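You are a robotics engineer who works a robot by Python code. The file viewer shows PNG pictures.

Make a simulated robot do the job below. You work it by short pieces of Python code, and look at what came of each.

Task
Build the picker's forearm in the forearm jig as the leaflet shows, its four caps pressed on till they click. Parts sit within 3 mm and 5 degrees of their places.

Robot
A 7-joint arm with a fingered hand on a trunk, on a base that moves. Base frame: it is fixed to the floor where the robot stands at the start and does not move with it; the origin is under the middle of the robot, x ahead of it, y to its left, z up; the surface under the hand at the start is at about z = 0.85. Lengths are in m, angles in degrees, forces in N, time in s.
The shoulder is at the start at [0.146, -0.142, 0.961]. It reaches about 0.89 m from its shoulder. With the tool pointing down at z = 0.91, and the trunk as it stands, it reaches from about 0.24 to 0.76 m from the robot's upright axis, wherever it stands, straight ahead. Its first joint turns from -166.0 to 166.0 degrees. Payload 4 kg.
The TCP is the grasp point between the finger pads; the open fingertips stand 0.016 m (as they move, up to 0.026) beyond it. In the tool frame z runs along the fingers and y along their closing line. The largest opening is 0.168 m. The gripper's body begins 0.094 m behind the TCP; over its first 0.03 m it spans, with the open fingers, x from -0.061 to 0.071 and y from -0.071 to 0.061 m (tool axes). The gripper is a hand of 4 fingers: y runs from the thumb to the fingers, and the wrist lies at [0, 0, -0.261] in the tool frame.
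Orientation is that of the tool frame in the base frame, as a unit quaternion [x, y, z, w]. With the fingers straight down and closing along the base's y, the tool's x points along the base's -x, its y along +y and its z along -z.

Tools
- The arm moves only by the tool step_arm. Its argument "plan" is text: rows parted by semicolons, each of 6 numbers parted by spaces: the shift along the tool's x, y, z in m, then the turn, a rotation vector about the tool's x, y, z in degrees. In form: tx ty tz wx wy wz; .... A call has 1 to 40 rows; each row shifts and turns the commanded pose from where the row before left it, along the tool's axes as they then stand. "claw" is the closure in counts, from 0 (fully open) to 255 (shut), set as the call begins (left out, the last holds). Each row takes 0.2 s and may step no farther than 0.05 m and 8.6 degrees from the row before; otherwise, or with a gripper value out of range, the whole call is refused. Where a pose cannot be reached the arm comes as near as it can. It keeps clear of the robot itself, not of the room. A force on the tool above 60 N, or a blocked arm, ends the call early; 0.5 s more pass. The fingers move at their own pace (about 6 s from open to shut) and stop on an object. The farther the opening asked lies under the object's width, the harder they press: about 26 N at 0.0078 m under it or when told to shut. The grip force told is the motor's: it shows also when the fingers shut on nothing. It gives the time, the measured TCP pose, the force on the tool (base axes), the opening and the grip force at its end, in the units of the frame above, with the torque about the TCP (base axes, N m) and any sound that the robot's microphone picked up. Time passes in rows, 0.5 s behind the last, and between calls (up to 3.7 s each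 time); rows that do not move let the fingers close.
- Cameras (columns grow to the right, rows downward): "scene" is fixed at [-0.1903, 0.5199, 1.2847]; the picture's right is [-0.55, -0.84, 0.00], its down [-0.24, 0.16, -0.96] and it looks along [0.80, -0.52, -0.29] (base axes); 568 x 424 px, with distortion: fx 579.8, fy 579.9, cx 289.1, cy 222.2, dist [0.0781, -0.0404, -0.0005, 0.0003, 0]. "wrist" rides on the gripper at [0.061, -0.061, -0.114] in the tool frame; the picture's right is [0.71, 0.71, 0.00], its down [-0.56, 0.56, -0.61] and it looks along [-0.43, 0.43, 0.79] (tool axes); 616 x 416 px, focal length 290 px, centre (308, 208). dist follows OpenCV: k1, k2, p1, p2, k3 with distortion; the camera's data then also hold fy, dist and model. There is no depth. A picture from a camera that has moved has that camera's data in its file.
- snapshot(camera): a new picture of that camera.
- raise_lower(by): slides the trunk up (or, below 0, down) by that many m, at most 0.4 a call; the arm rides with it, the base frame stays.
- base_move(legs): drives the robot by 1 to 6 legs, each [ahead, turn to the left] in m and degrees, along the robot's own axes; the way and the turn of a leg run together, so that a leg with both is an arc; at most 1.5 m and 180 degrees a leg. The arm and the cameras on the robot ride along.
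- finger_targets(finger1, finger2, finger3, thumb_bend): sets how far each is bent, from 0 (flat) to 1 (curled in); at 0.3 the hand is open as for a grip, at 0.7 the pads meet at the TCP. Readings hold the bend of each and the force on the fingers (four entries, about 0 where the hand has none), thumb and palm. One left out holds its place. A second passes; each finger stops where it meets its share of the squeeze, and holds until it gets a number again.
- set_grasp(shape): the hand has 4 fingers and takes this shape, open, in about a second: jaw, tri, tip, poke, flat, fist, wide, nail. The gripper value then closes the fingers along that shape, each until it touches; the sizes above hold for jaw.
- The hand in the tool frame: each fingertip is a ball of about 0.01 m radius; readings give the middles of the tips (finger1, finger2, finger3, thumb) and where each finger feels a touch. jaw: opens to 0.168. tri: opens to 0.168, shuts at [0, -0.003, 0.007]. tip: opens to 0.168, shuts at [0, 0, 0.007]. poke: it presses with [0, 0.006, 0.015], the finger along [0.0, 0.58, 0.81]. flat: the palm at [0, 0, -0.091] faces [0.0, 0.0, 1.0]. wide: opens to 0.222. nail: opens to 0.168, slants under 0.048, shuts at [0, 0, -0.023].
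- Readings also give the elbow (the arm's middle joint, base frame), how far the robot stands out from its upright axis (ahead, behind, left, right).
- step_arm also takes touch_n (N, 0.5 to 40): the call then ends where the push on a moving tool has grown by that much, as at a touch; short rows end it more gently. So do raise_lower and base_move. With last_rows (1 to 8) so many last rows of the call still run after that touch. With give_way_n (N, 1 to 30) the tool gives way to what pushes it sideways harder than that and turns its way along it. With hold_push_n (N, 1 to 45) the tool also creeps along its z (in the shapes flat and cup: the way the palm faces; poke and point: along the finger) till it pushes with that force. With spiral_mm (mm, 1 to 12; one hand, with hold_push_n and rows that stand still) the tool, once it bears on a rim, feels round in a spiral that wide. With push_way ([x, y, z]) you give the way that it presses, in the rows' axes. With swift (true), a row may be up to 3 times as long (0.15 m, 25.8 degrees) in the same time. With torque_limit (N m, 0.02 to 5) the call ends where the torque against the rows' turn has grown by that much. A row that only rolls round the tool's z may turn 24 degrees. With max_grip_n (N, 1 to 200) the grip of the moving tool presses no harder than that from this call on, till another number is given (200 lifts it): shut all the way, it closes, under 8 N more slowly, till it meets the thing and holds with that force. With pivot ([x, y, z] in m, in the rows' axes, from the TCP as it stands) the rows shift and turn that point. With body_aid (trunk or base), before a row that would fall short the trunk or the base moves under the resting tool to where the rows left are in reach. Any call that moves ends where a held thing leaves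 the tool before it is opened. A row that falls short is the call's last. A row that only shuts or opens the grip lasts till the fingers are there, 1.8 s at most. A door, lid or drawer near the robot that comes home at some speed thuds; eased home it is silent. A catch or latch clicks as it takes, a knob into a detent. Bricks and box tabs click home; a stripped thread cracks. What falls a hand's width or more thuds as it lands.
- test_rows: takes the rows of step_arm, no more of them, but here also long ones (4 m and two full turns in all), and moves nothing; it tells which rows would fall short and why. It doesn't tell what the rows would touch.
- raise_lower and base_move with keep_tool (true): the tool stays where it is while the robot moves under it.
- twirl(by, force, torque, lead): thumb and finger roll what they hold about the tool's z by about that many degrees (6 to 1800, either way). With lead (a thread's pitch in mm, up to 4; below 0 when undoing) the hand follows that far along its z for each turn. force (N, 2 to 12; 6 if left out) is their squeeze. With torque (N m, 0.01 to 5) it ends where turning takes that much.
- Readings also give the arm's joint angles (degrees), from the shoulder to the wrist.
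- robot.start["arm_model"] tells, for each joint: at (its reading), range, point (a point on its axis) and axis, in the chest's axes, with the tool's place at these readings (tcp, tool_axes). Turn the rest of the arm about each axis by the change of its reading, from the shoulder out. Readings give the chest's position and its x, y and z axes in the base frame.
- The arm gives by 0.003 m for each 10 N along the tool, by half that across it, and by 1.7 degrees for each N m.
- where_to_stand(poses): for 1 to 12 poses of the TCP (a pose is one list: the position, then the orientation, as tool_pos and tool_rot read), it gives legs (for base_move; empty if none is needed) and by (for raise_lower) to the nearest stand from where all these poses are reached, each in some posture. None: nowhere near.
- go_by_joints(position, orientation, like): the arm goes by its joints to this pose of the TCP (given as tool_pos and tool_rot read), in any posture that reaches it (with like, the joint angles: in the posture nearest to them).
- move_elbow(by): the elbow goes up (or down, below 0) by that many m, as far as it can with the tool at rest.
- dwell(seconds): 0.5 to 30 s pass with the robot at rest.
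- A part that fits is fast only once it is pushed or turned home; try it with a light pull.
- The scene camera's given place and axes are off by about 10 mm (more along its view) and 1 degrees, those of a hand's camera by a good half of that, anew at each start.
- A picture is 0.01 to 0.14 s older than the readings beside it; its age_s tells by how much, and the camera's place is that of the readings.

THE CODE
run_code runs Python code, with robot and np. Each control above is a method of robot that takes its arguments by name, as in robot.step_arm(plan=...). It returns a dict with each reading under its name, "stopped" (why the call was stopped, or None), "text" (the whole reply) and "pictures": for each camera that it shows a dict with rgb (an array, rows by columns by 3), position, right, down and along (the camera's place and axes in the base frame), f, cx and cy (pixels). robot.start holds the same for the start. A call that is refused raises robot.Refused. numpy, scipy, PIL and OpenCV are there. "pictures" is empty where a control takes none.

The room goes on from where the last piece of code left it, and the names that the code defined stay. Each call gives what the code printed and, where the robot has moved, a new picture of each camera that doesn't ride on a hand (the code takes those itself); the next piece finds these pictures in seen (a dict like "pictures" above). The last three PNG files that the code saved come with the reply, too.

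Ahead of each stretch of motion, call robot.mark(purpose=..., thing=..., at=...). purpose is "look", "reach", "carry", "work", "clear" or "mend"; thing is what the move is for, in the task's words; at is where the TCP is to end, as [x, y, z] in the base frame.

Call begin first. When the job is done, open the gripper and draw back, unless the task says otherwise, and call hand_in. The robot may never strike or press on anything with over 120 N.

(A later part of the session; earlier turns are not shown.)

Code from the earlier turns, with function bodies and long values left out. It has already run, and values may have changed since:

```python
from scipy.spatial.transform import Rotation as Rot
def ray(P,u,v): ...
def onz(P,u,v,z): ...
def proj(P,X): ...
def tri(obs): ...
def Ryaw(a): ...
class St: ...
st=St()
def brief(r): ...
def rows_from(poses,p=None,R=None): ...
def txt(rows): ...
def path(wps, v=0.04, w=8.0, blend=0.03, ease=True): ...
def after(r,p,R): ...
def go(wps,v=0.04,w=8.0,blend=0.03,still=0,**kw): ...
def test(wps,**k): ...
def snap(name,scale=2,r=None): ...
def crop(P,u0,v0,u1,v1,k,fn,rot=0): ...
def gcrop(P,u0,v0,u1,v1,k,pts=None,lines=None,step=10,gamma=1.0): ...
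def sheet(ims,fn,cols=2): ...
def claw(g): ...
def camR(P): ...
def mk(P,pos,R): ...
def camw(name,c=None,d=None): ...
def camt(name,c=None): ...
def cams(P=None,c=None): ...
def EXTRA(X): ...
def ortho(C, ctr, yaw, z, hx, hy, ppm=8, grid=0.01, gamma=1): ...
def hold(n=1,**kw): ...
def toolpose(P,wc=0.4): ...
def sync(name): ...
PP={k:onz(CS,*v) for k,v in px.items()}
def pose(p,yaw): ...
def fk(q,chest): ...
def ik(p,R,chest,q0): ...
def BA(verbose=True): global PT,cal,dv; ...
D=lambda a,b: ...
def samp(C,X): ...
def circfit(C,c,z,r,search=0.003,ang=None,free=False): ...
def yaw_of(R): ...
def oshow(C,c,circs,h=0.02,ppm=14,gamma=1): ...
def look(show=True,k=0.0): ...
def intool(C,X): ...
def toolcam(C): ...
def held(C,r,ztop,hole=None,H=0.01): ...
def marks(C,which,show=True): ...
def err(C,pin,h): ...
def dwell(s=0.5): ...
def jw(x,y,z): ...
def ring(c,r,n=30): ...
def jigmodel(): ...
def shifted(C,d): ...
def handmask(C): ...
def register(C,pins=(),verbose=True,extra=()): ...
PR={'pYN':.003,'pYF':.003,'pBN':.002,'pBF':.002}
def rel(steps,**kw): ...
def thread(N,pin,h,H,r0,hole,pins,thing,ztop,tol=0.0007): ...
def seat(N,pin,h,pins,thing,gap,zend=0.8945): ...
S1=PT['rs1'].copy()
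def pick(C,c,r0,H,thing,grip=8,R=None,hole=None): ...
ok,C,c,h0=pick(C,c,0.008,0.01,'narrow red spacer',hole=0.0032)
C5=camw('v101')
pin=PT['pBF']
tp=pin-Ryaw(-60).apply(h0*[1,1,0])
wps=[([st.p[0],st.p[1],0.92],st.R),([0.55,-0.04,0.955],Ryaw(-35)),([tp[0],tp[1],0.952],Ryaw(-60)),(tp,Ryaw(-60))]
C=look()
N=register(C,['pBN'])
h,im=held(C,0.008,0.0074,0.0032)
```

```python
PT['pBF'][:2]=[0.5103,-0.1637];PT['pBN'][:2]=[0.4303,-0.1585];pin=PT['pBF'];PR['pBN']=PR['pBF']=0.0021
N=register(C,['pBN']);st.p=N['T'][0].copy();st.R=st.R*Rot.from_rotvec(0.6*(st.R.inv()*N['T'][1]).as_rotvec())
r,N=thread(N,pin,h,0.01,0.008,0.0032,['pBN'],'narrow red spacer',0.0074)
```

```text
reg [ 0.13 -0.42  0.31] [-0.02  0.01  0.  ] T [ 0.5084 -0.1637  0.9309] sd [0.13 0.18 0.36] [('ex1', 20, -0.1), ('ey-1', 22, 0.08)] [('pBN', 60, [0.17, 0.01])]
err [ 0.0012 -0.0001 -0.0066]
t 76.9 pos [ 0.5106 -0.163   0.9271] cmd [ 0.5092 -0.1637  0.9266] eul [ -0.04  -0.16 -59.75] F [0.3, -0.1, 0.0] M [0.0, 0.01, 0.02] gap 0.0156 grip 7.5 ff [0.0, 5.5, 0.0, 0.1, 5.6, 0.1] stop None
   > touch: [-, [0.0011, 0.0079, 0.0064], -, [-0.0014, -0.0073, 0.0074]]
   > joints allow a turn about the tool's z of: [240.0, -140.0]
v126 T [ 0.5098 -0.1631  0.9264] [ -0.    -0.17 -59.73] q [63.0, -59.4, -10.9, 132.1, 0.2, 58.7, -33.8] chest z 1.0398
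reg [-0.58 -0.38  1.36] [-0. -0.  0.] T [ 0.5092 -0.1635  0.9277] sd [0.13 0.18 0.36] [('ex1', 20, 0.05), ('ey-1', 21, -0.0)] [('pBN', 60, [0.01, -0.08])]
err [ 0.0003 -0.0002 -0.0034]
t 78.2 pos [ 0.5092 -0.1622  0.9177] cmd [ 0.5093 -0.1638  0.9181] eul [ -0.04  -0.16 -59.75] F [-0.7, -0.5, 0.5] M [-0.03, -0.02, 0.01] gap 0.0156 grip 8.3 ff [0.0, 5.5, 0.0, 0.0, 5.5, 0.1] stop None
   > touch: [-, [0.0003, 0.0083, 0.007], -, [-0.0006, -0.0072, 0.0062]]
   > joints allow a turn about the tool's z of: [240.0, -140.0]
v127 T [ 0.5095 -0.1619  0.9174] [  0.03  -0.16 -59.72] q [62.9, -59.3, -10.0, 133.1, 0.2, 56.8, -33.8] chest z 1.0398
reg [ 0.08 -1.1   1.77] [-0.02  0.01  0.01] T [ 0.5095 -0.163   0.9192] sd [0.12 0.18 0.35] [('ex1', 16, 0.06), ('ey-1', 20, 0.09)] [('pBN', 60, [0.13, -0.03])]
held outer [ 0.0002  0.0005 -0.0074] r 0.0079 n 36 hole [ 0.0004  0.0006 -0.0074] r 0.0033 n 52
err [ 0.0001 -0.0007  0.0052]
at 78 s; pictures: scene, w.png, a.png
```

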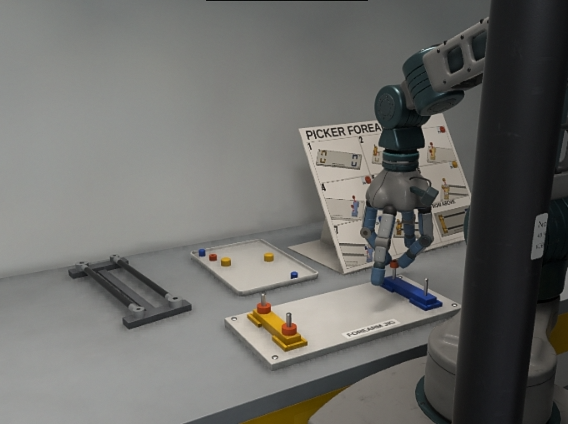

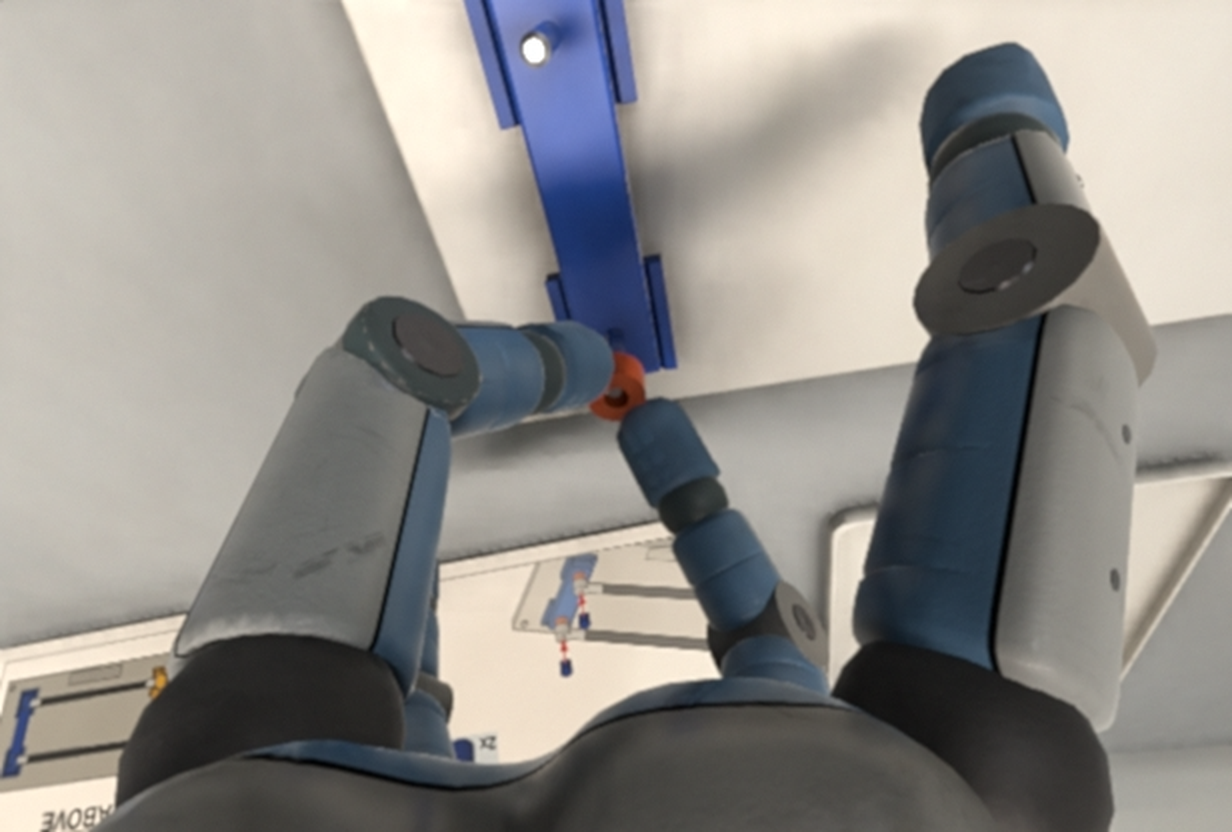

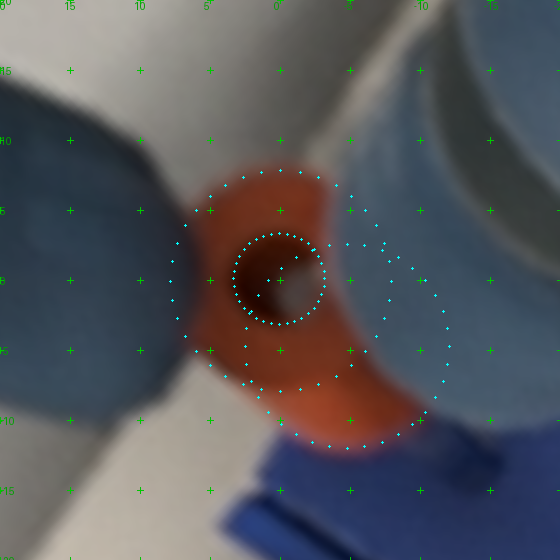

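```python
Cw=camw('v111');print('wall',onz(Cw,207,312.5,0.85),onz(Cw,438,280,0.85),onz(Cw,30,343,0.85))
def seat(N,pin,h,pins,thing,gap,zend=0.8952):
    e=pin-(N['T'][0]+N['T'][1].apply(h));st.p=N['T'][0].copy()
    r=go([(np.r_[st.p[:2]+0.5*e[:2],zend],st.R)],v=0.006,touch_n=6)
    C=look(0);N=register(C,pins);ok=N['T'][0][2]<zend+0.003
    if ok:
        robot.mark(purpose='clear',thing=thing,at=[pin[0],pin[1],0.95])
        r=hold(1,claw=claw(gap));C=look(0);N=register(C,pins);st.p=(st.p+N['T'][0])/2;st.R=st.R*Rot.from_rotvec(0.4*(st.R.inv()*N['T'][1]).as_rotvec())
    gcrop(C,200,90,420,300,4).save('b.png');return ok,N
ok,N=seat(N,pin,h,['pBN'],'narrow red spacer',0.024);NB=N
S2=np.array([0.8335,0.0335,0.863]);yw=-43
if ok:
    wps=[([st.p[0],st.p[1],0.955],st.R),([0.56,-0.01,0.955],Ryaw(-52)),([0.78,0.033,0.925],Ryaw(yw)),([S2[0],S2[1],0.91],Ryaw(yw)),([S2[0],S2[1],0.888],Ryaw(yw))]
    test(wps)
    robot.mark(purpose='reach',thing='narrow red spacer',at=[S2[0],S2[1],0.888])
    r=go(wps,v=0.03)
    C=look(k=0.5);c,rr,n=circfit(C,S2,0.863,0.008,search=0.005,free=True);print(c,rr,n,intool(C,c))
    fc=[(c+C['T'][1].apply([0,s*0.0215,0]),0.0115) for s in (1,-1)]
    oshow(C,c,[(c,rr),(c-[0,0,0.01],rr),(c,0.0033)]+fc,h=0.05,ppm=8).save('a.png')
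```

```text
wall [ 0.9386 -0.2224  0.85  ] [ 0.9597 -0.0084  0.85  ] [ 0.9276 -0.4362  0.85  ]
t 79.8 pos [ 0.5114 -0.1639  0.8945] cmd [ 0.5095 -0.1634  0.8952] eul [ -0.04  -0.16 -59.75] F [-0.1, 0.7, 4.0] M [-0.02, 0.04, 0.02] gap 0.0145 grip 8.5 ff [0.1, 6.0, 0.0, 0.1, 8.0, 0.0] stop None
   > touch: [-, [0.0012, 0.0063, 0.0065], -, [-0.0004, -0.0102, 0.0096]]
   > joints allow a turn about the tool's z of: [240.0, -140.0]
v128 T [ 0.5109 -0.1637  0.8942] [  0.01  -0.18 -59.76] q [62.7, -58.8, -7.1, 135.4, 0.2, 51.6, -34.0] chest z 1.0398
reg [-1.    0.35  2.74] [0.04 0.01 0.06] T [ 0.5099 -0.1634  0.897 ] sd [0.1  0.12 0.26] [('ex1', 22, 0.17), ('s1-1', 15, 0.05), ('ey-1', 19, 0.18)] [('pBN', 60, [-0.14, -0.06])]
t 81.0 pos [ 0.5118 -0.1639  0.8942] cmd [ 0.5095 -0.1634  0.8952] eul [ -0.04  -0.16 -59.75] F [0.6, -0.1, 3.1] M [-0.02, 0.02, -0.02] gap 0.023 grip 0.0 ff [0.1, 0.1, 0.0, 0.0, 2.4, 0.0] stop None
   > mean force: [0.38, 0.06, 2.47]
   > touch: [-, -, -, [0.0032, -0.0193, 0.0175]]
   > joints allow a turn about the tool's z of: [240.0, -140.0]
v129 T [ 0.5113 -0.1637  0.8939] [  0.01  -0.17 -59.76] q [62.6, -58.8, -7.0, 135.4, 0.2, 51.5, -34.0] chest z 1.0398
reg [-0.92  0.28  2.67] [0.01 0.01 0.05] T [ 0.5104 -0.1635  0.8966] sd [0.1  0.12 0.24] [('ex1', 20, 0.06), ('s1-1', 27, 0.18), ('ey-1', 19, 0.12)] [('pBN', 60, [-0.04, -0.06])]
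14 every row is in reach
fingertips at the last pose, as now bent (base frame): [[0.763, 0.1, 0.882], [0.847, 0.047, 0.882], [0.905, -0.034, 0.882], [0.821, 0.019, 0.881]]
t 85.1 pos [0.8348 0.0334 0.8843] cmd [0.8335 0.0335 0.888 ] eul [  0.11   0.04 -43.07] F [-0.2, -0.2, 0.1] M [0.0, 0.0, -0.02] gap 0.0234 grip 0.0 ff [0.0, 0.0, 0.0, 0.0, 0.1, 0.0] stop None
   > joints allow a turn about the tool's z of: [220.0, -200.0]
v130 T [0.8342 0.0332 0.8835] [  0.11   0.07 -43.  ] q [19.8, -29.6, 47.1, 59.5, -0.6, 73.4, -36.3] chest z 1.0392
[0.8329 0.0334 0.863 ] 0.007862735384768995 45 [ 0.001  -0.0007  0.0205]
at 85 s; pictures: scene, b.png, w.png, a.png
```

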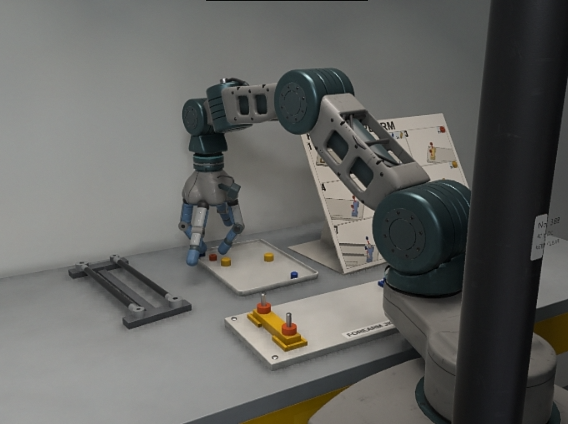

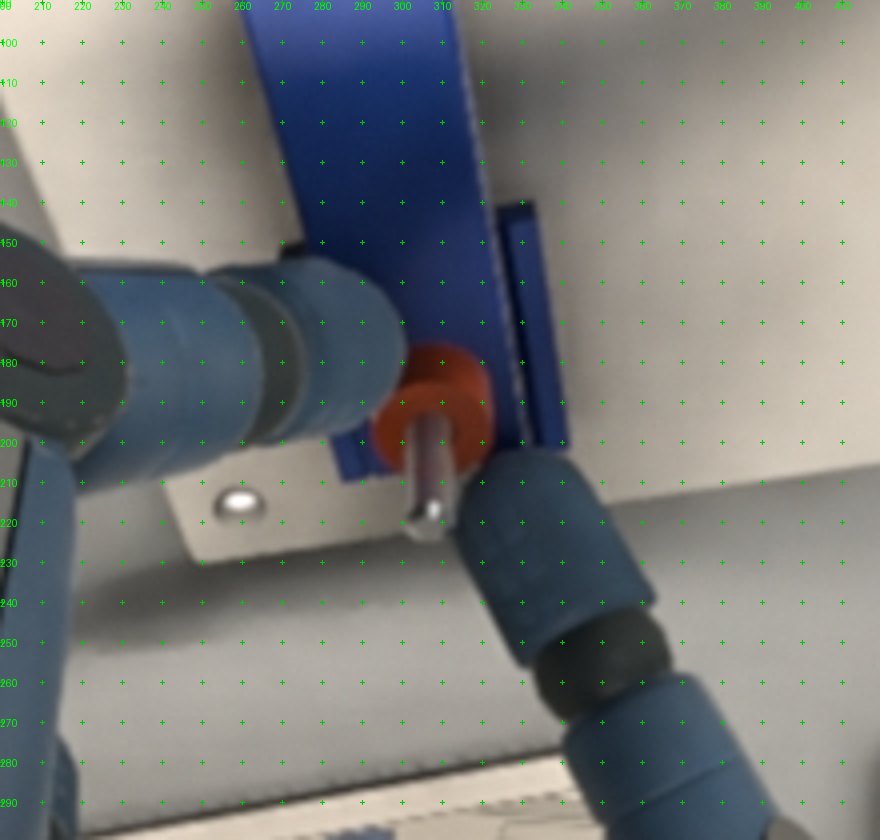

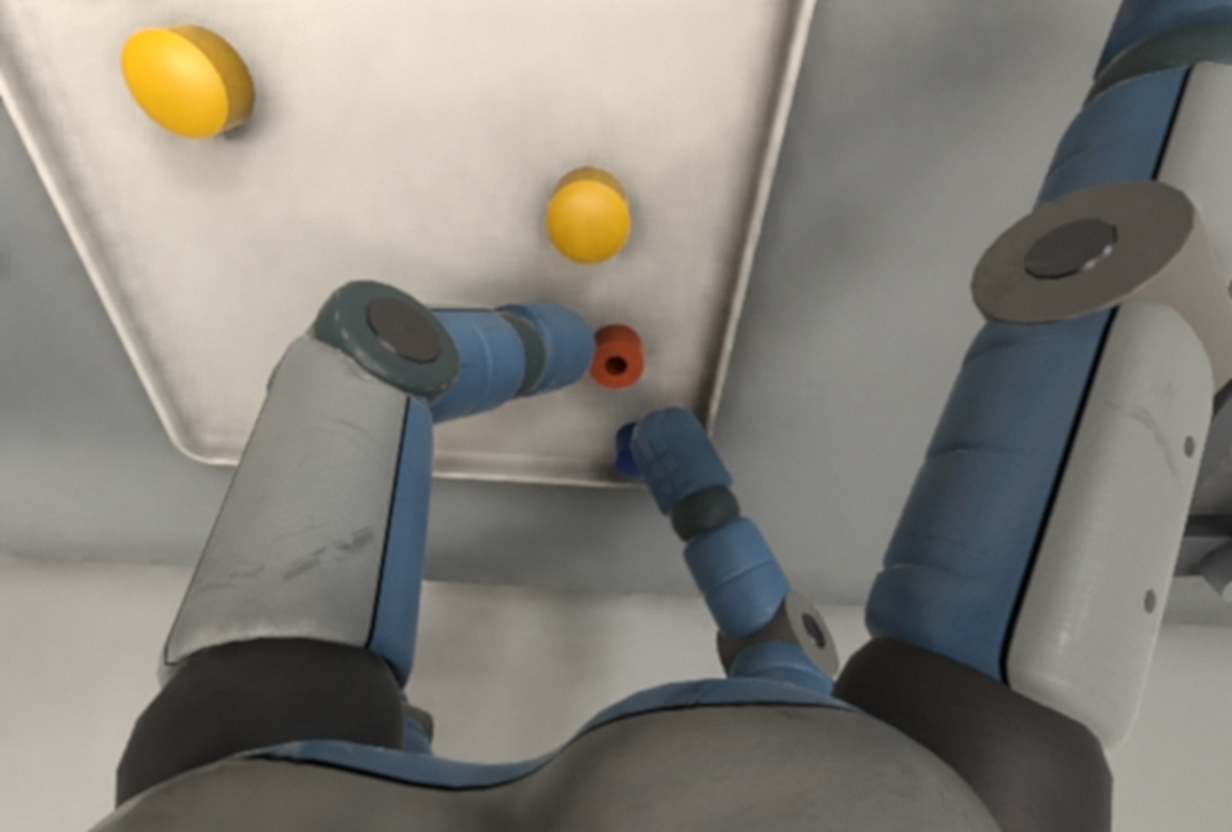

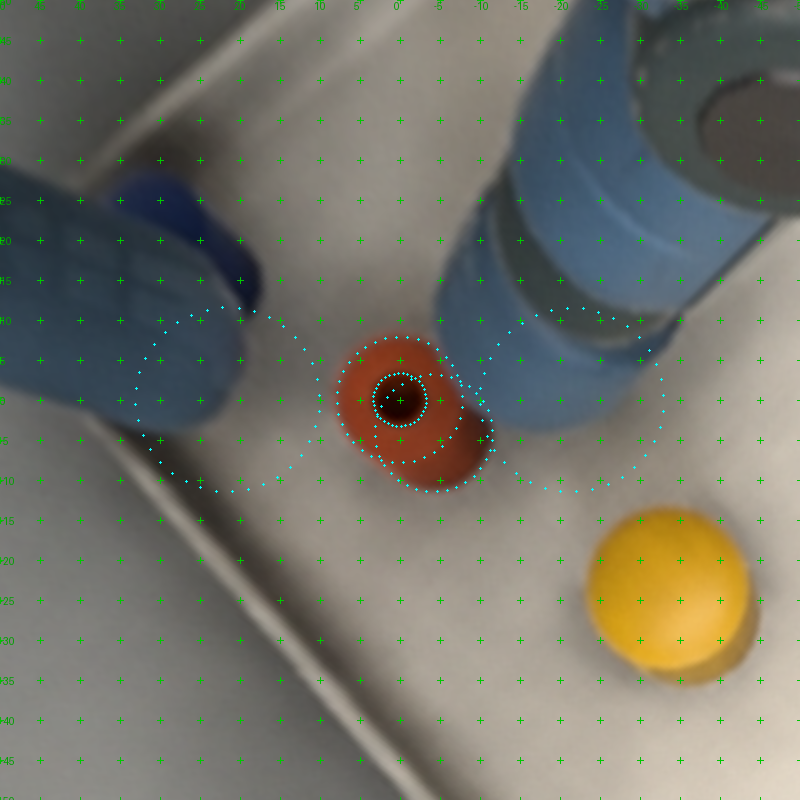

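```python
for nme in ('v111','v112','v130'):
    Q=camw(nme);a=circfit(Q,PT['YC1'],0.865,0.01,free=True);b=circfit(Q,PT['YC2'],0.865,0.01,free=True);print(nme,Q['T'][0],a,b,np.linalg.norm(a[0]-b[0]))
dz=(0.0888/np.linalg.norm(a[0]-b[0])-1)*(C['position'][2]-0.865);print(dz)
C=shifted(C,np.r_[0,0,np.clip(dz,0,0.002),0,0,0]);c,rr,n=circfit(C,S2,0.863,0.008,free=True);print(intool(C,c));st.p=C['T'][0].copy()
ok,C,c,h0=pick(C,c,0.008,0.01,'narrow red spacer',hole=0.0032)
```

```text
v111 [ 0.8184 -0.0782  0.8907] (array([ 0.7664, -0.0599,  0.865 ]), np.float64(0.009841016777375651), 57) (array([0.7919, 0.0251, 0.865 ]), np.float64(0.009884676805344534), 55) 0.08883284156237915
v112 [ 0.8178 -0.072   0.8713] (array([ 0.7668, -0.0589,  0.865 ]), np.float64(0.009930109378776614), 58) (array([0.7889, 0.021 , 0.865 ]), np.float64(0.010585896426359867), 25) 0.08285003914180754
v130 [0.8342 0.0332 0.8835] (array([ 0.7668, -0.0603,  0.865 ]), np.float64(0.009927928555561315), 57) (array([0.7922, 0.0251, 0.865 ]), np.float64(0.009899409747643135), 57) 0.08914796389277128
-0.0005353365380260844
[ 0.001  -0.0007  0.0205]
t 86.0 pos [0.8328 0.0346 0.8724] cmd [0.8335 0.0333 0.8704] eul [  0.11   0.04 -43.07] F [0.0, 0.8, 0.6] M [-0.02, -0.01, 0.02] gap 0.0234 grip 0.0 ff [0.0, 0.0, 0.1, 0.1, 0.0, 0.0] stop None
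   > joints allow a turn about the tool's z of: [220.0, -200.0]
v131 T [0.8336 0.0345 0.8713] [  0.1    0.05 -42.95] q [20.0, -30.0, 48.0, 60.4, -0.5, 71.6, -36.3] chest z 1.0392
[0.8321 0.0347 0.863 ] 0.00793363125642947 45 [ 0.0012 -0.0009  0.0083]
held outer [-0.0017 -0.0014 -0.0074] r 0.0079 n 45 hole [-0.0015 -0.0012 -0.0074] r 0.0031 n 52
t 87.2 pos [0.8331 0.0341 0.8728] cmd [0.8324 0.0335 0.8704] eul [  0.11   0.04 -43.07] F [0.5, -0.7, 0.3] M [0.02, -0.01, 0.0] gap 0.0131 grip 8.2 ff [0.0, 5.3, 0.0, 0.1, 5.8, 0.1] stop None
   > mean force: [-0.35, -0.05, 0.08]
   > touch: [-, [0.0004, 0.0077, 0.0095], -, [-0.0004, -0.0067, 0.0094]]
   > joints allow a turn about the tool's z of: [220.0, -200.0]
[[0.1149, -0.0006, -0.0048], [-0.0002, 0.0144, 0.0063], [-0.114, 0.0, -0.0055], [-0.0002, -0.0144, 0.0055]]
v132 T [0.8325 0.0333 0.8726] [  0.13   0.06 -43.01] q [20.2, -30.2, 47.6, 60.9, -0.5, 71.4, -36.3] chest z 1.0392
held outer [-0.0015 -0.0006 -0.0074] r 0.0078 n 29 hole [-0.0013 -0.0002 -0.0074] r 0.0031 n 50
at 87 s; pictures: scene, w.png, a.png
```

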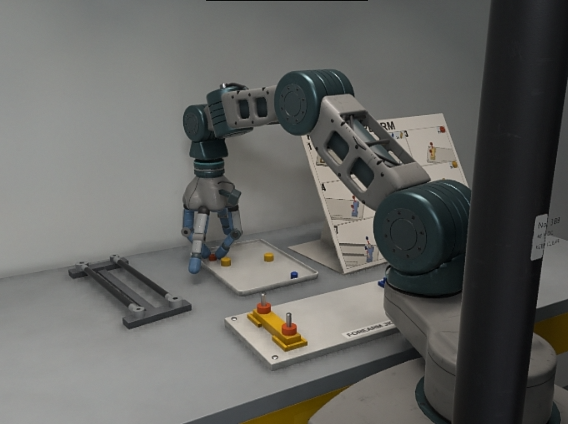

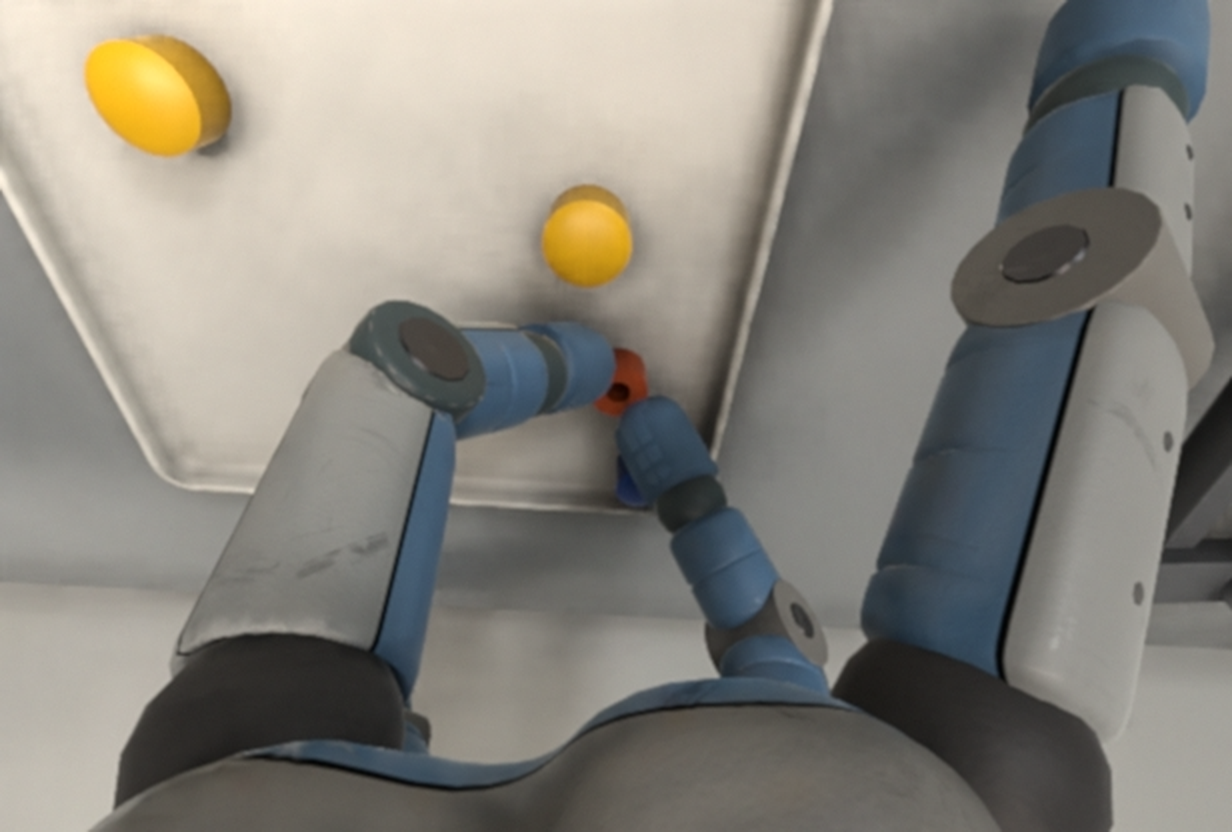

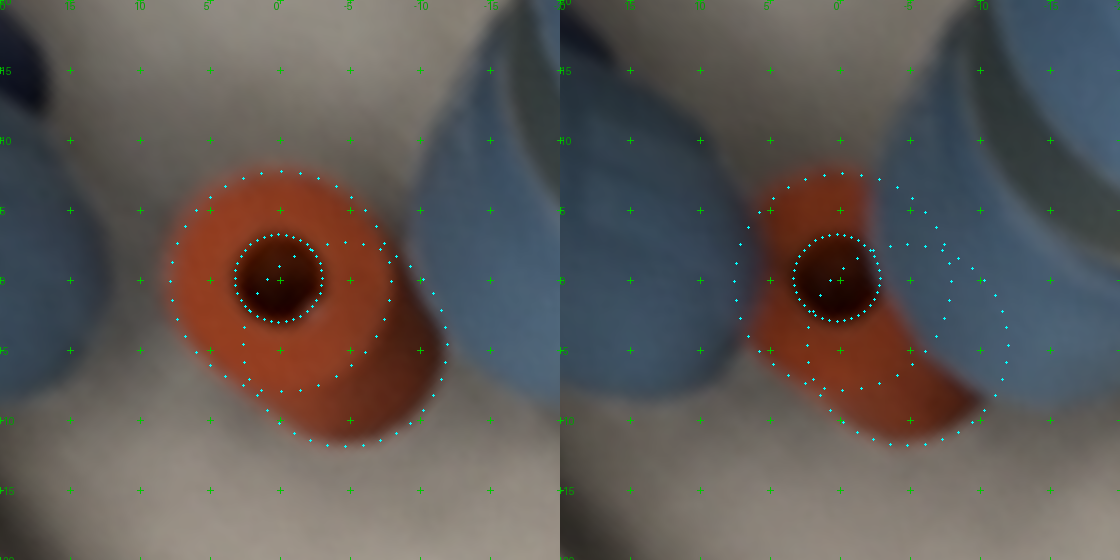

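```python
robot.mark(purpose='mend',thing='narrow red spacer',at=[0.8325,0.0335,0.8705])
r=rel([[0,0,-0.0005],[0,0,-0.0018]],claw=claw(0.0195))
C=look(0);h,a=held(C,0.008,0.0074,0.0032)
if abs(h[0])<0.0015: r=hold(1,claw=claw(0.008),max_grip_n=8)
C=look();h0,im=held(C,0.008,0.0074,0.0032);sheet([a,im],'a.png')
```

```text
t 88.5 pos [0.8323 0.0332 0.8709] cmd [0.8324 0.0335 0.8681] eul [  0.21   0.08 -43.07] F [0.1, 1.1, 0.6] M [0.04, -0.01, 0.01] gap 0.0197 grip 0.0 ff [0.0, 1.4, 0.1, 0.0, 0.1, 0.0] stop None
   > touch: [-, [-0.0008, 0.0187, 0.0172], -, -]
   > joints allow a turn about the tool's z of: [220.0, -140.0]
v133 T [0.832  0.0332 0.8711] [  0.21   0.07 -42.98] q [20.3, -30.4, 47.6, 61.2, -0.6, 71.1, -36.2] chest z 1.0393
held outer [-0.0001  0.0005 -0.0074] r 0.0080 n 41 hole [ 0.0001  0.0005 -0.0074] r 0.0031 n 60
t 89.6 pos [0.8323 0.034  0.8714] cmd [0.8324 0.0335 0.8681] eul [  0.11   0.04 -43.07] F [1.1, 0.7, 1.1] M [0.0, 0.01, 0.01] gap 0.0152 grip 7.8 ff [0.1, 5.9, 0.0, 0.1, 6.1, 0.0] stop None
   > mean force: [-0.31, -0.27, 1.35]
   > touch: [-, [0.0002, 0.0075, 0.0071], -, [0.0005, -0.0076, 0.0065]]
   > joints allow a turn about the tool's z of: [220.0, -140.0]
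v134 T [0.8324 0.0343 0.8704] [  0.11   0.03 -43.03] q [20.3, -30.4, 47.6, 61.2, -0.5, 71.1, -36.2] chest z 1.0392
held outer [ 0.0001  0.     -0.0074] r 0.0079 n 29 hole [ 0.0003  0.     -0.0074] r 0.0032 n 55
at 90 s; pictures: scene, w.png, a.png
```

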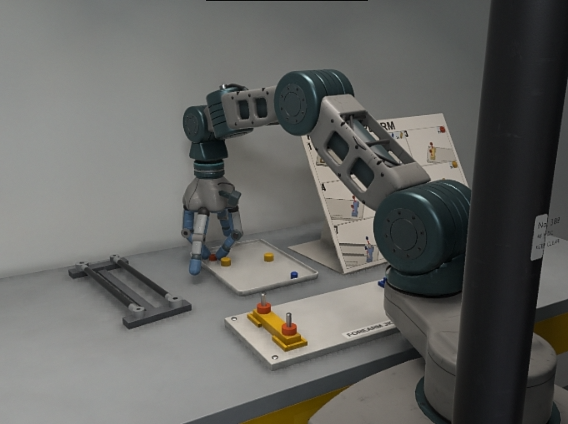

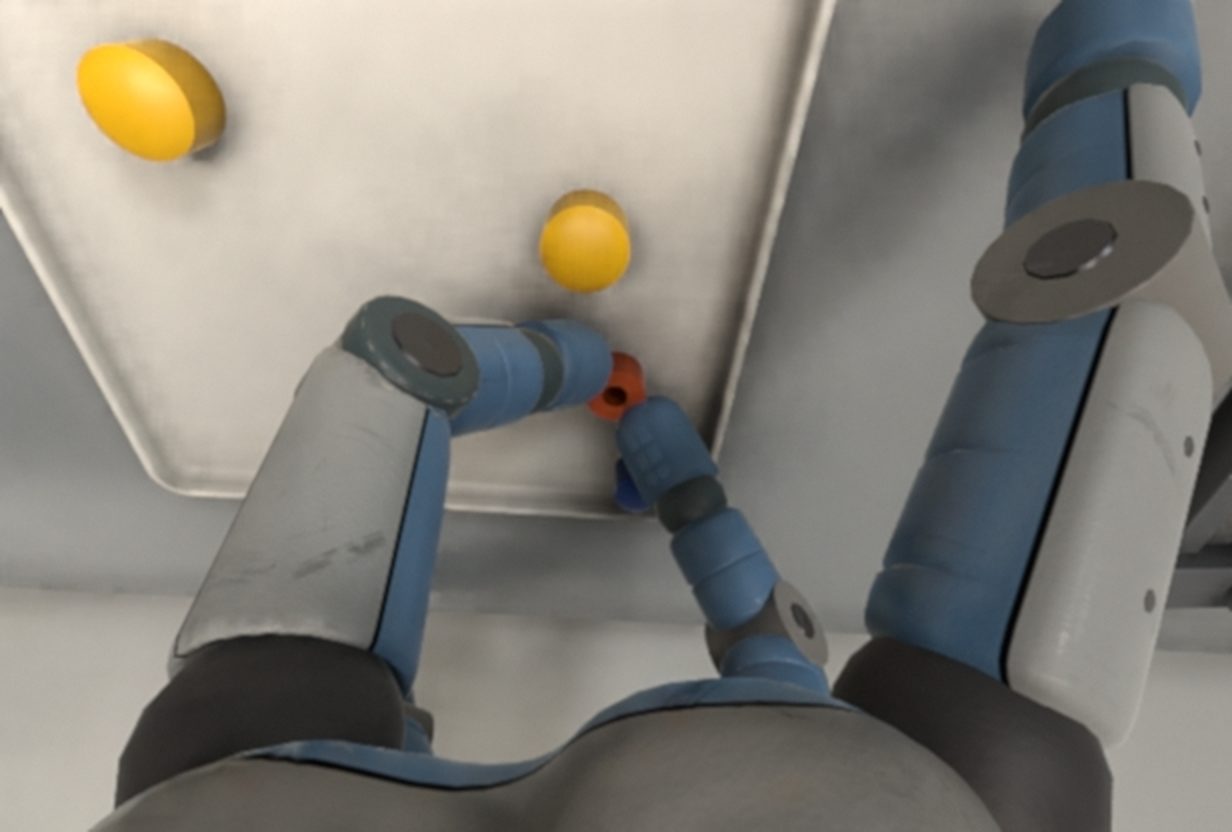

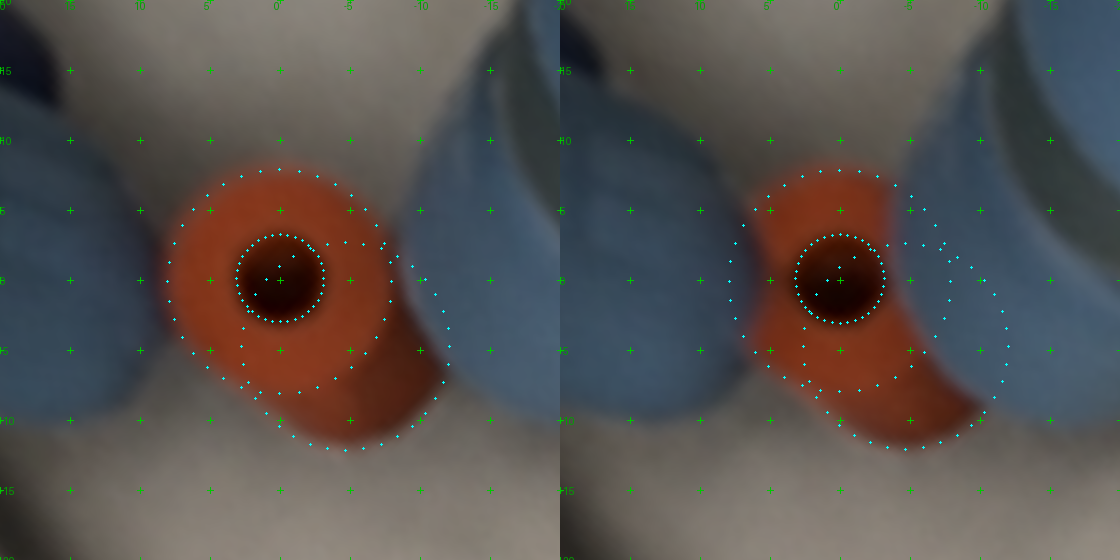

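```python
st.p=np.array([0.8324,0.0337,0.8703]);st.R=st.R*Rot.from_rotvec(0.6*(st.R.inv()*C['T'][1]).as_rotvec())
pin=PT['pBN'];yw=-85;tp=pin-Ryaw(yw).apply(h0*[1,1,0]);tp[2]=0.932
wps=[([st.p[0]-0.003,st.p[1],0.915],st.R),([0.56,-0.01,0.955],Ryaw(-65)),([tp[0],tp[1],0.953],Ryaw(yw)),(tp,Ryaw(yw))]
def test(wps,**k):
    poses,rows=path(wps,**k); t=robot.test_rows(plan=txt(rows))['text'];print(len(rows),t);return t.startswith('every row')
if test(wps+[(tp-[0,0,0.04],Ryaw(yw))],v=0.03):
    robot.mark(purpose='carry',thing='narrow red spacer',at=tp.tolist())
    r=go(wps,v=0.03,still=1)
    C=look();N=register(C,[]);h,im=held(C,0.008,0.0072,0.0032);e=err(N,pin,h+[0,0,0.01])
    sheet([im,oshow(N,pin-[0,0,0.015],[(pin,0.002),(pin-[0,0,0.03],0.003)]),oshow(N,PT['pBF'],[(PT['pBF'],0.002),(PT['pBF']-[0,0,0.02],0.008)])],'a.png',3)
```

```text
20 every row is in reach
fingertips at the last pose, as now bent (base frame): [[0.42, -0.045, 0.897], [0.444, -0.157, 0.888], [0.439, -0.271, 0.897], [0.415, -0.159, 0.887]]
t 93.6 pos [ 0.4298 -0.1579  0.9352] cmd [ 0.4303 -0.1583  0.932 ] eul [ -0.01  -0.16 -85.22] F [0.1, 0.1, -0.1] M [0.0, -0.03, 0.01] gap 0.0147 grip 8.1 ff [0.0, 5.3, 0.1, 0.1, 5.3, 0.0] stop None
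   > touch: [-, [0.0004, 0.0069, 0.0072], -, [-0.0001, -0.0085, 0.0067]]
   > joints allow a turn about the tool's z of: [180.0, -160.0]
v135 T [ 0.4293 -0.1577  0.9349] [ -0.04  -0.18 -85.19] q [74.6, -74.9, -23.0, 140.6, 0.2, 62.3, -4.4] chest z 1.0399
reg [ 0.99 -0.46  0.34] [-0.   -0.01 -0.06] T [ 0.4303 -0.1582  0.9352] sd [0.14 0.26 0.37] [('ex1', 13, -0.03), ('ex-1', 27, -0.23), ('ey-1', 9, 0.17), ('s-1-1', 21, 0.35)] []
held outer [-0.0002 -0.0001 -0.0072] r 0.0077 n 48 hole [-0.     -0.0001 -0.0072] r 0.0032 n 56
err [ 0.0001 -0.0003 -0.011 ]
at 94 s; pictures: scene, w.png, a.png
```

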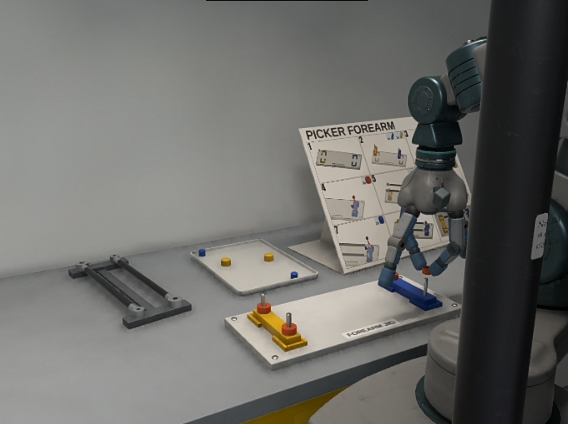

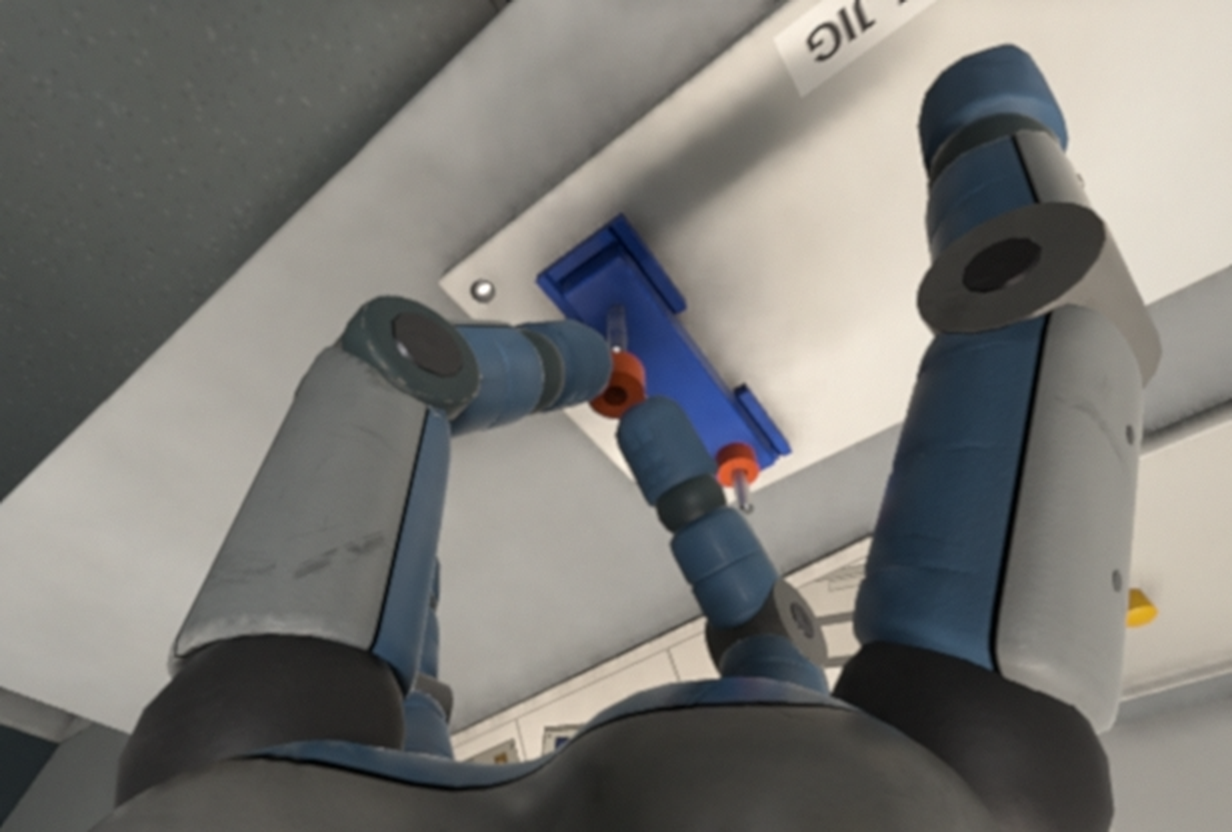

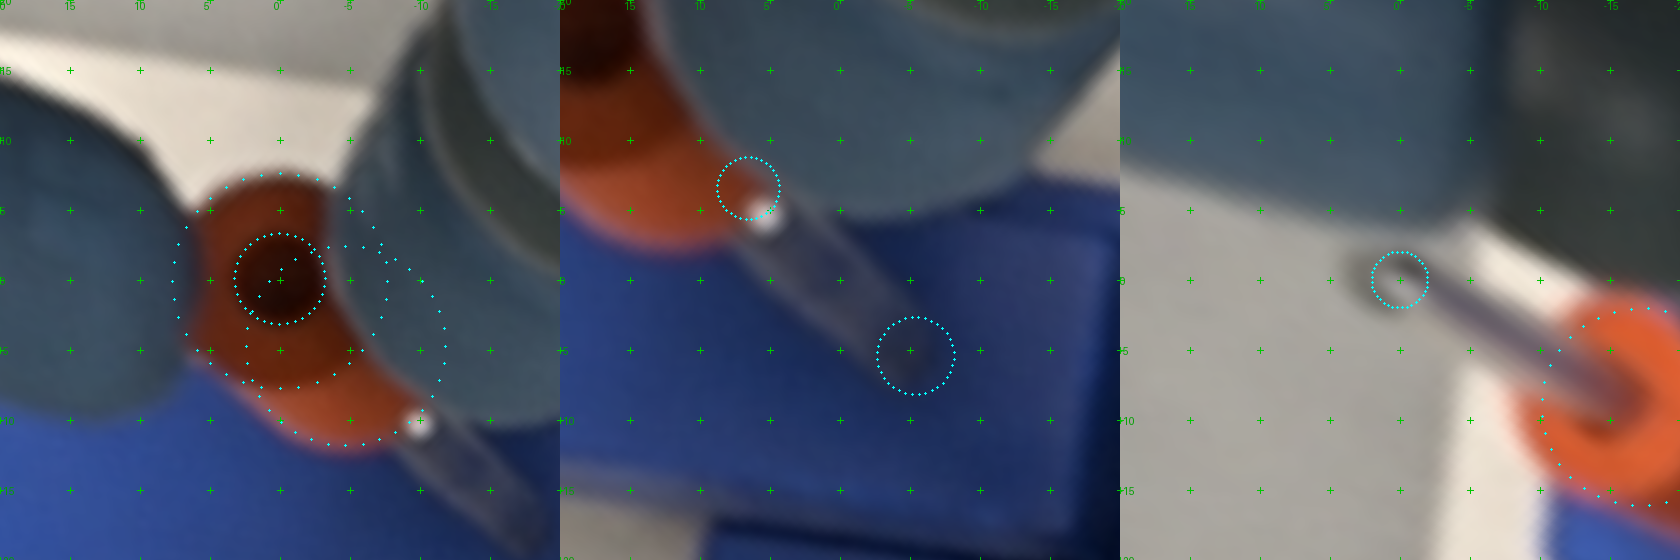

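```python
PT['pBF'][0]+=0.0007;PT['pBN'][0]+=0.0007;pin=PT['pBN']
N=register(C,['pBF']);st.p=N['T'][0].copy();st.R=st.R*Rot.from_rotvec(0.6*(st.R.inv()*N['T'][1]).as_rotvec())
r,N=thread(N,pin,h,0.01,0.008,0.0032,['pBF'],'narrow red spacer',0.0072)
```

```text
reg [ 1.05 -0.76 -0.18] [ 0.01 -0.04 -0.07] T [ 0.4304 -0.1585  0.9347] sd [0.14 0.22 0.32] [('ex1', 14, 0.19), ('ex-1', 27, -0.22), ('ey-1', 9, 0.16), ('s-1-1', 21, 0.4)] [('pBF', 32, [-0.36, -0.33])]
err [ 0.0008 -0.     -0.0105]
t 94.5 pos [ 0.4316 -0.1569  0.9252] cmd [ 0.4309 -0.1585  0.9264] eul [ -0.01  -0.16 -85.38] F [-1.0, -0.1, 0.6] M [0.01, 0.01, -0.01] gap 0.0147 grip 8.2 ff [0.1, 5.3, 0.0, 0.0, 5.4, 0.1] stop None
   > touch: [-, [0.0005, 0.007, 0.007], -, [0.0, -0.0082, 0.0069]]
   > joints allow a turn about the tool's z of: [180.0, -160.0]
v136 T [ 0.4315 -0.1579  0.9249] [ -0.01  -0.17 -85.28] q [77.5, -78.6, -19.4, 140.0, 0.3, 59.4, -3.7] chest z 1.0402
reg [ 0.35 -1.19 -0.18] [ 0.02 -0.03 -0.01] T [ 0.4319 -0.1591  0.9248] sd [0.15 0.28 0.31] [('ex1', 13, 0.16), ('ex-1', 26, 0.0), ('ey-1', 12, -0.06)] [('pBF', 34, [-0.59, -0.19])]
err [-0.0007  0.0006 -0.0006]
t 94.9 pos [ 0.4317 -0.1589  0.9248] cmd [ 0.4304 -0.1581  0.9264] eul [ -0.01  -0.16 -85.38] F [-0.3, -0.5, -0.4] M [-0.02, 0.0, -0.01] gap 0.0147 grip 8.4 ff [0.1, 5.4, 0.0, 0.1, 5.3, 0.0] stop None
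   > touch: [-, [0.0002, 0.0074, 0.0077], -, [0.0002, -0.0081, 0.0068]]
   > joints allow a turn about the tool's z of: [180.0, -160.0]
v137 T [ 0.4307 -0.1589  0.9248] [  0.01  -0.21 -85.27] q [77.7, -78.6, -19.7, 140.2, 0.2, 59.4, -3.8] chest z 1.0402
reg [0.48 0.01 0.15] [ 0.03 -0.03 -0.01] T [ 0.4312 -0.1589  0.9249] sd [0.15 0.28 0.31] [('ex1', 13, 0.24), ('ex-1', 26, 0.0), ('ey-1', 13, -0.22)] [('pBF', 33, [-0.65, -0.07])]
err [-0.0001  0.0004 -0.0008]
t 96.4 pos [ 0.4301 -0.1567  0.9164] cmd [ 0.4304 -0.1579  0.9179] eul [  0.16  -0.17 -85.38] F [0.8, -0.7, 0.1] M [0.0, -0.02, -0.03] gap 0.0147 grip 7.7 ff [0.1, 5.8, 0.0, 0.1, 5.2, 0.1] stop None
   > touch: [-, [-0.0005, 0.007, 0.0065], -, [0.0003, -0.0065, 0.0069]]
   > joints allow a turn about the tool's z of: [170.0, -170.0]
v138 T [ 0.4301 -0.1565  0.9162] [  0.12  -0.19 -85.3 ] q [82.4, -84.1, -15.9, 138.8, 0.2, 57.0, -2.9] chest z 1.0402
reg [-0.06 -1.23  0.23] [ 0.03 -0.04 -0.  ] T [ 0.43   -0.1577  0.9164] sd [0.15 0.32 0.32] [('ex1', 11, 0.25), ('ex-1', 26, -0.01), ('ey-1', 20, -0.21)] [('pBF', 28, [-1.49, -0.11])]
held outer [ 0.0002  0.     -0.0072] r 0.0080 n 34 hole [ 0.0003 -0.     -0.0072] r 0.0034 n 44
err [ 0.0009 -0.0005  0.0078]
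at 97 s; pictures: scene, w.png, a.png
```

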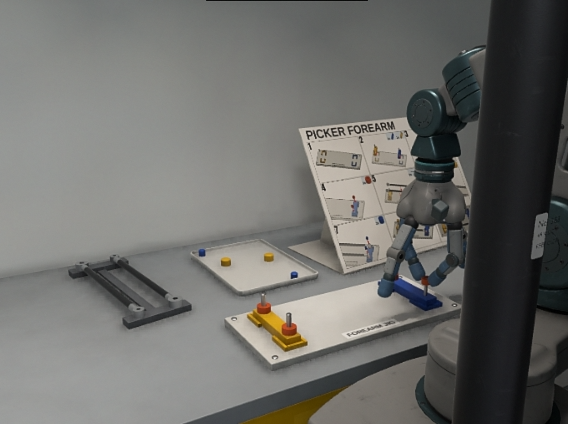

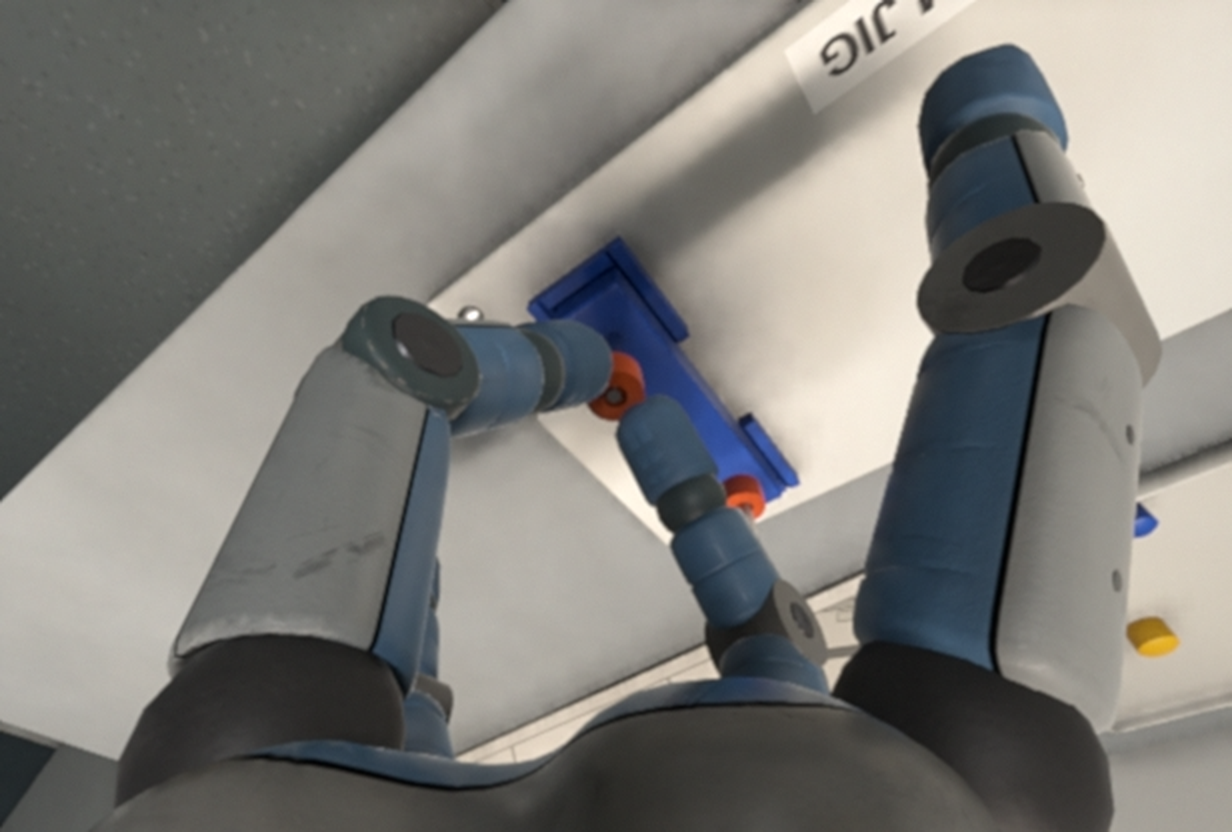

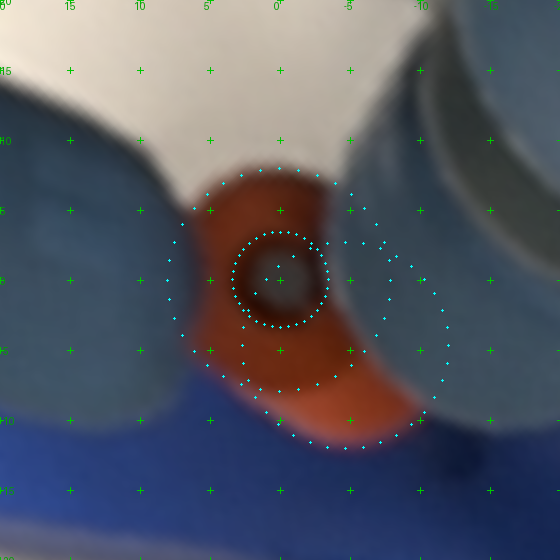

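```python
ok,N=seat(N,pin,h,[],'narrow red spacer',0.024,zend=0.896);NB2=N
RA=(PP['An']+PP['Af'])/2;d=PP['Af']-PP['An'];azA=np.degrees(np.arctan2(d[1],d[0]));print(RA,azA)
if ok:
    r=go([([st.p[0],st.p[1],0.945],st.R),([st.p[0]+0.025,st.p[1]+0.03,0.96],Ryaw(-88))],v=0.03,blend=0.015)
    CB=look(0)
    robot.mark(purpose='reach',thing='rod',at=[RA[0],RA[1],0.915])
    r=robot.set_grasp(shape='jaw');st.last=r;CB2=look(0)
    wps=[([RA[0]-0.02,RA[1]-0.025,0.95],Ryaw(azA-135)),([RA[0],RA[1],0.915],Ryaw(azA-135))]
    if test(wps,v=0.03):
        r=go(wps,v=0.03,claw=claw(0.044));print(r['fingertips'])
        C=look(k=0.5)
        ortho(C,RA,azA-90,0.875,0.045,0.16,5).save('a.png')
```

```text
t 97.8 pos [ 0.4293 -0.1577  0.8974] cmd [ 0.4306 -0.1581  0.896 ] eul [ -0.01  -0.16 -85.38] F [-0.2, 1.1, 0.9] M [0.04, 0.01, -0.01] gap 0.0147 grip 8.5 ff [0.1, 5.5, 0.0, 0.0, 5.2, 0.0] stop None
   > touch: [-, [-0.0004, 0.0067, 0.0069], -, [0.0, -0.0071, 0.0075]]
   > joints allow a turn about the tool's z of: [170.0, -160.0]
v139 T [ 0.4301 -0.1575  0.8972] [  0.    -0.14 -85.29] q [82.0, -83.4, -13.6, 141.3, 0.1, 52.3, -3.3] chest z 1.0402
reg [-0.13 -1.21  0.16] [-0.01  0.01  0.02] T [ 0.4299 -0.1587  0.8974] sd [0.13 0.3  0.31] [('ex1', 5, -0.04), ('ex-1', 23, 0.01), ('ey-1', 26, 0.02)] []
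t 99.1 pos [ 0.4293 -0.1577  0.8977] cmd [ 0.4306 -0.1581  0.896 ] eul [ -0.01  -0.16 -85.38] F [0.4, -0.6, -0.2] M [0.03, 0.01, 0.0] gap 0.0241 grip 0.1 ff [0.0, 0.0, 0.1, 0.0, 0.1, 0.0] stop None
   > mean force: [0.23, 0.01, -0.08]
   > joints allow a turn about the tool's z of: [170.0, -160.0]
v140 T [ 0.43   -0.1575  0.8974] [  0.01  -0.15 -85.29] q [82.1, -83.4, -13.6, 141.3, 0.2, 52.3, -3.3] chest z 1.0402
reg [-0.14 -1.23  0.15] [-0.01  0.01  0.01] T [ 0.4299 -0.1587  0.8976] sd [0.14 0.3  0.31] [('ex1', 5, -0.04), ('ex-1', 22, -0.02), ('ey-1', 26, 0.02)] []
[0.7773 0.2627 0.875 ] 4.376777571157529
t 100.4 pos [ 0.456  -0.1264  0.96  ] cmd [ 0.4552 -0.1284  0.96  ] eul [  0.     0.   -88.06] F [0.5, -0.5, -0.7] M [-0.01, 0.04, -0.01] gap 0.0241 grip 0.0 ff [0.0, 0.1, 0.0, 0.0, 0.1, 0.0] stop None
   > joints allow a turn about the tool's z of: [160.0, -170.0]
v141 T [ 0.4552 -0.1256  0.9595] [  0.08  -0.02 -88.01] q [76.1, -84.4, -17.4, 131.1, 0.1, 66.2, 6.4] chest z 1.0402
v142 T [ 0.4557 -0.1259  0.9591] [  0.09   0.02 -87.93] q [76.1, -84.2, -17.3, 131.0, -0.1, 66.1, 6.3] chest z 1.0402
18 every row is in reach
fingertips at the last pose, as now bent (base frame): [[0.838, 0.336, 0.907], [0.846, 0.204, 0.906], [0.715, 0.193, 0.907], [0.706, 0.325, 0.906]]
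t 105.4 pos [0.7776 0.2629 0.9122] cmd [0.7773 0.2627 0.915 ] eul [   0.1    -0.05 -130.56] F [-1.1, -0.4, 0.6] M [0.0, 0.02, 0.0] gap 0.044 grip 0.1 ff [0.0, 0.0, 0.0, 0.0, 0.0, 0.1] stop None
   > joints allow a turn about the tool's z of: [100.0, -300.0]
[[0.0318, 0.0, 0.0065], [-0.0005, 0.0319, 0.0071], [-0.0318, 0.0002, 0.0051], [-0.0001, -0.0322, 0.006]]
v143 T [0.7772 0.2628 0.9119] [   0.01   -0.09 -130.58] q [8.0, -41.4, 50.8, 47.4, -0.2, 81.9, 74.4] chest z 1.0401
at 105 s; pictures: scene, b.png, w.png, a.png
```

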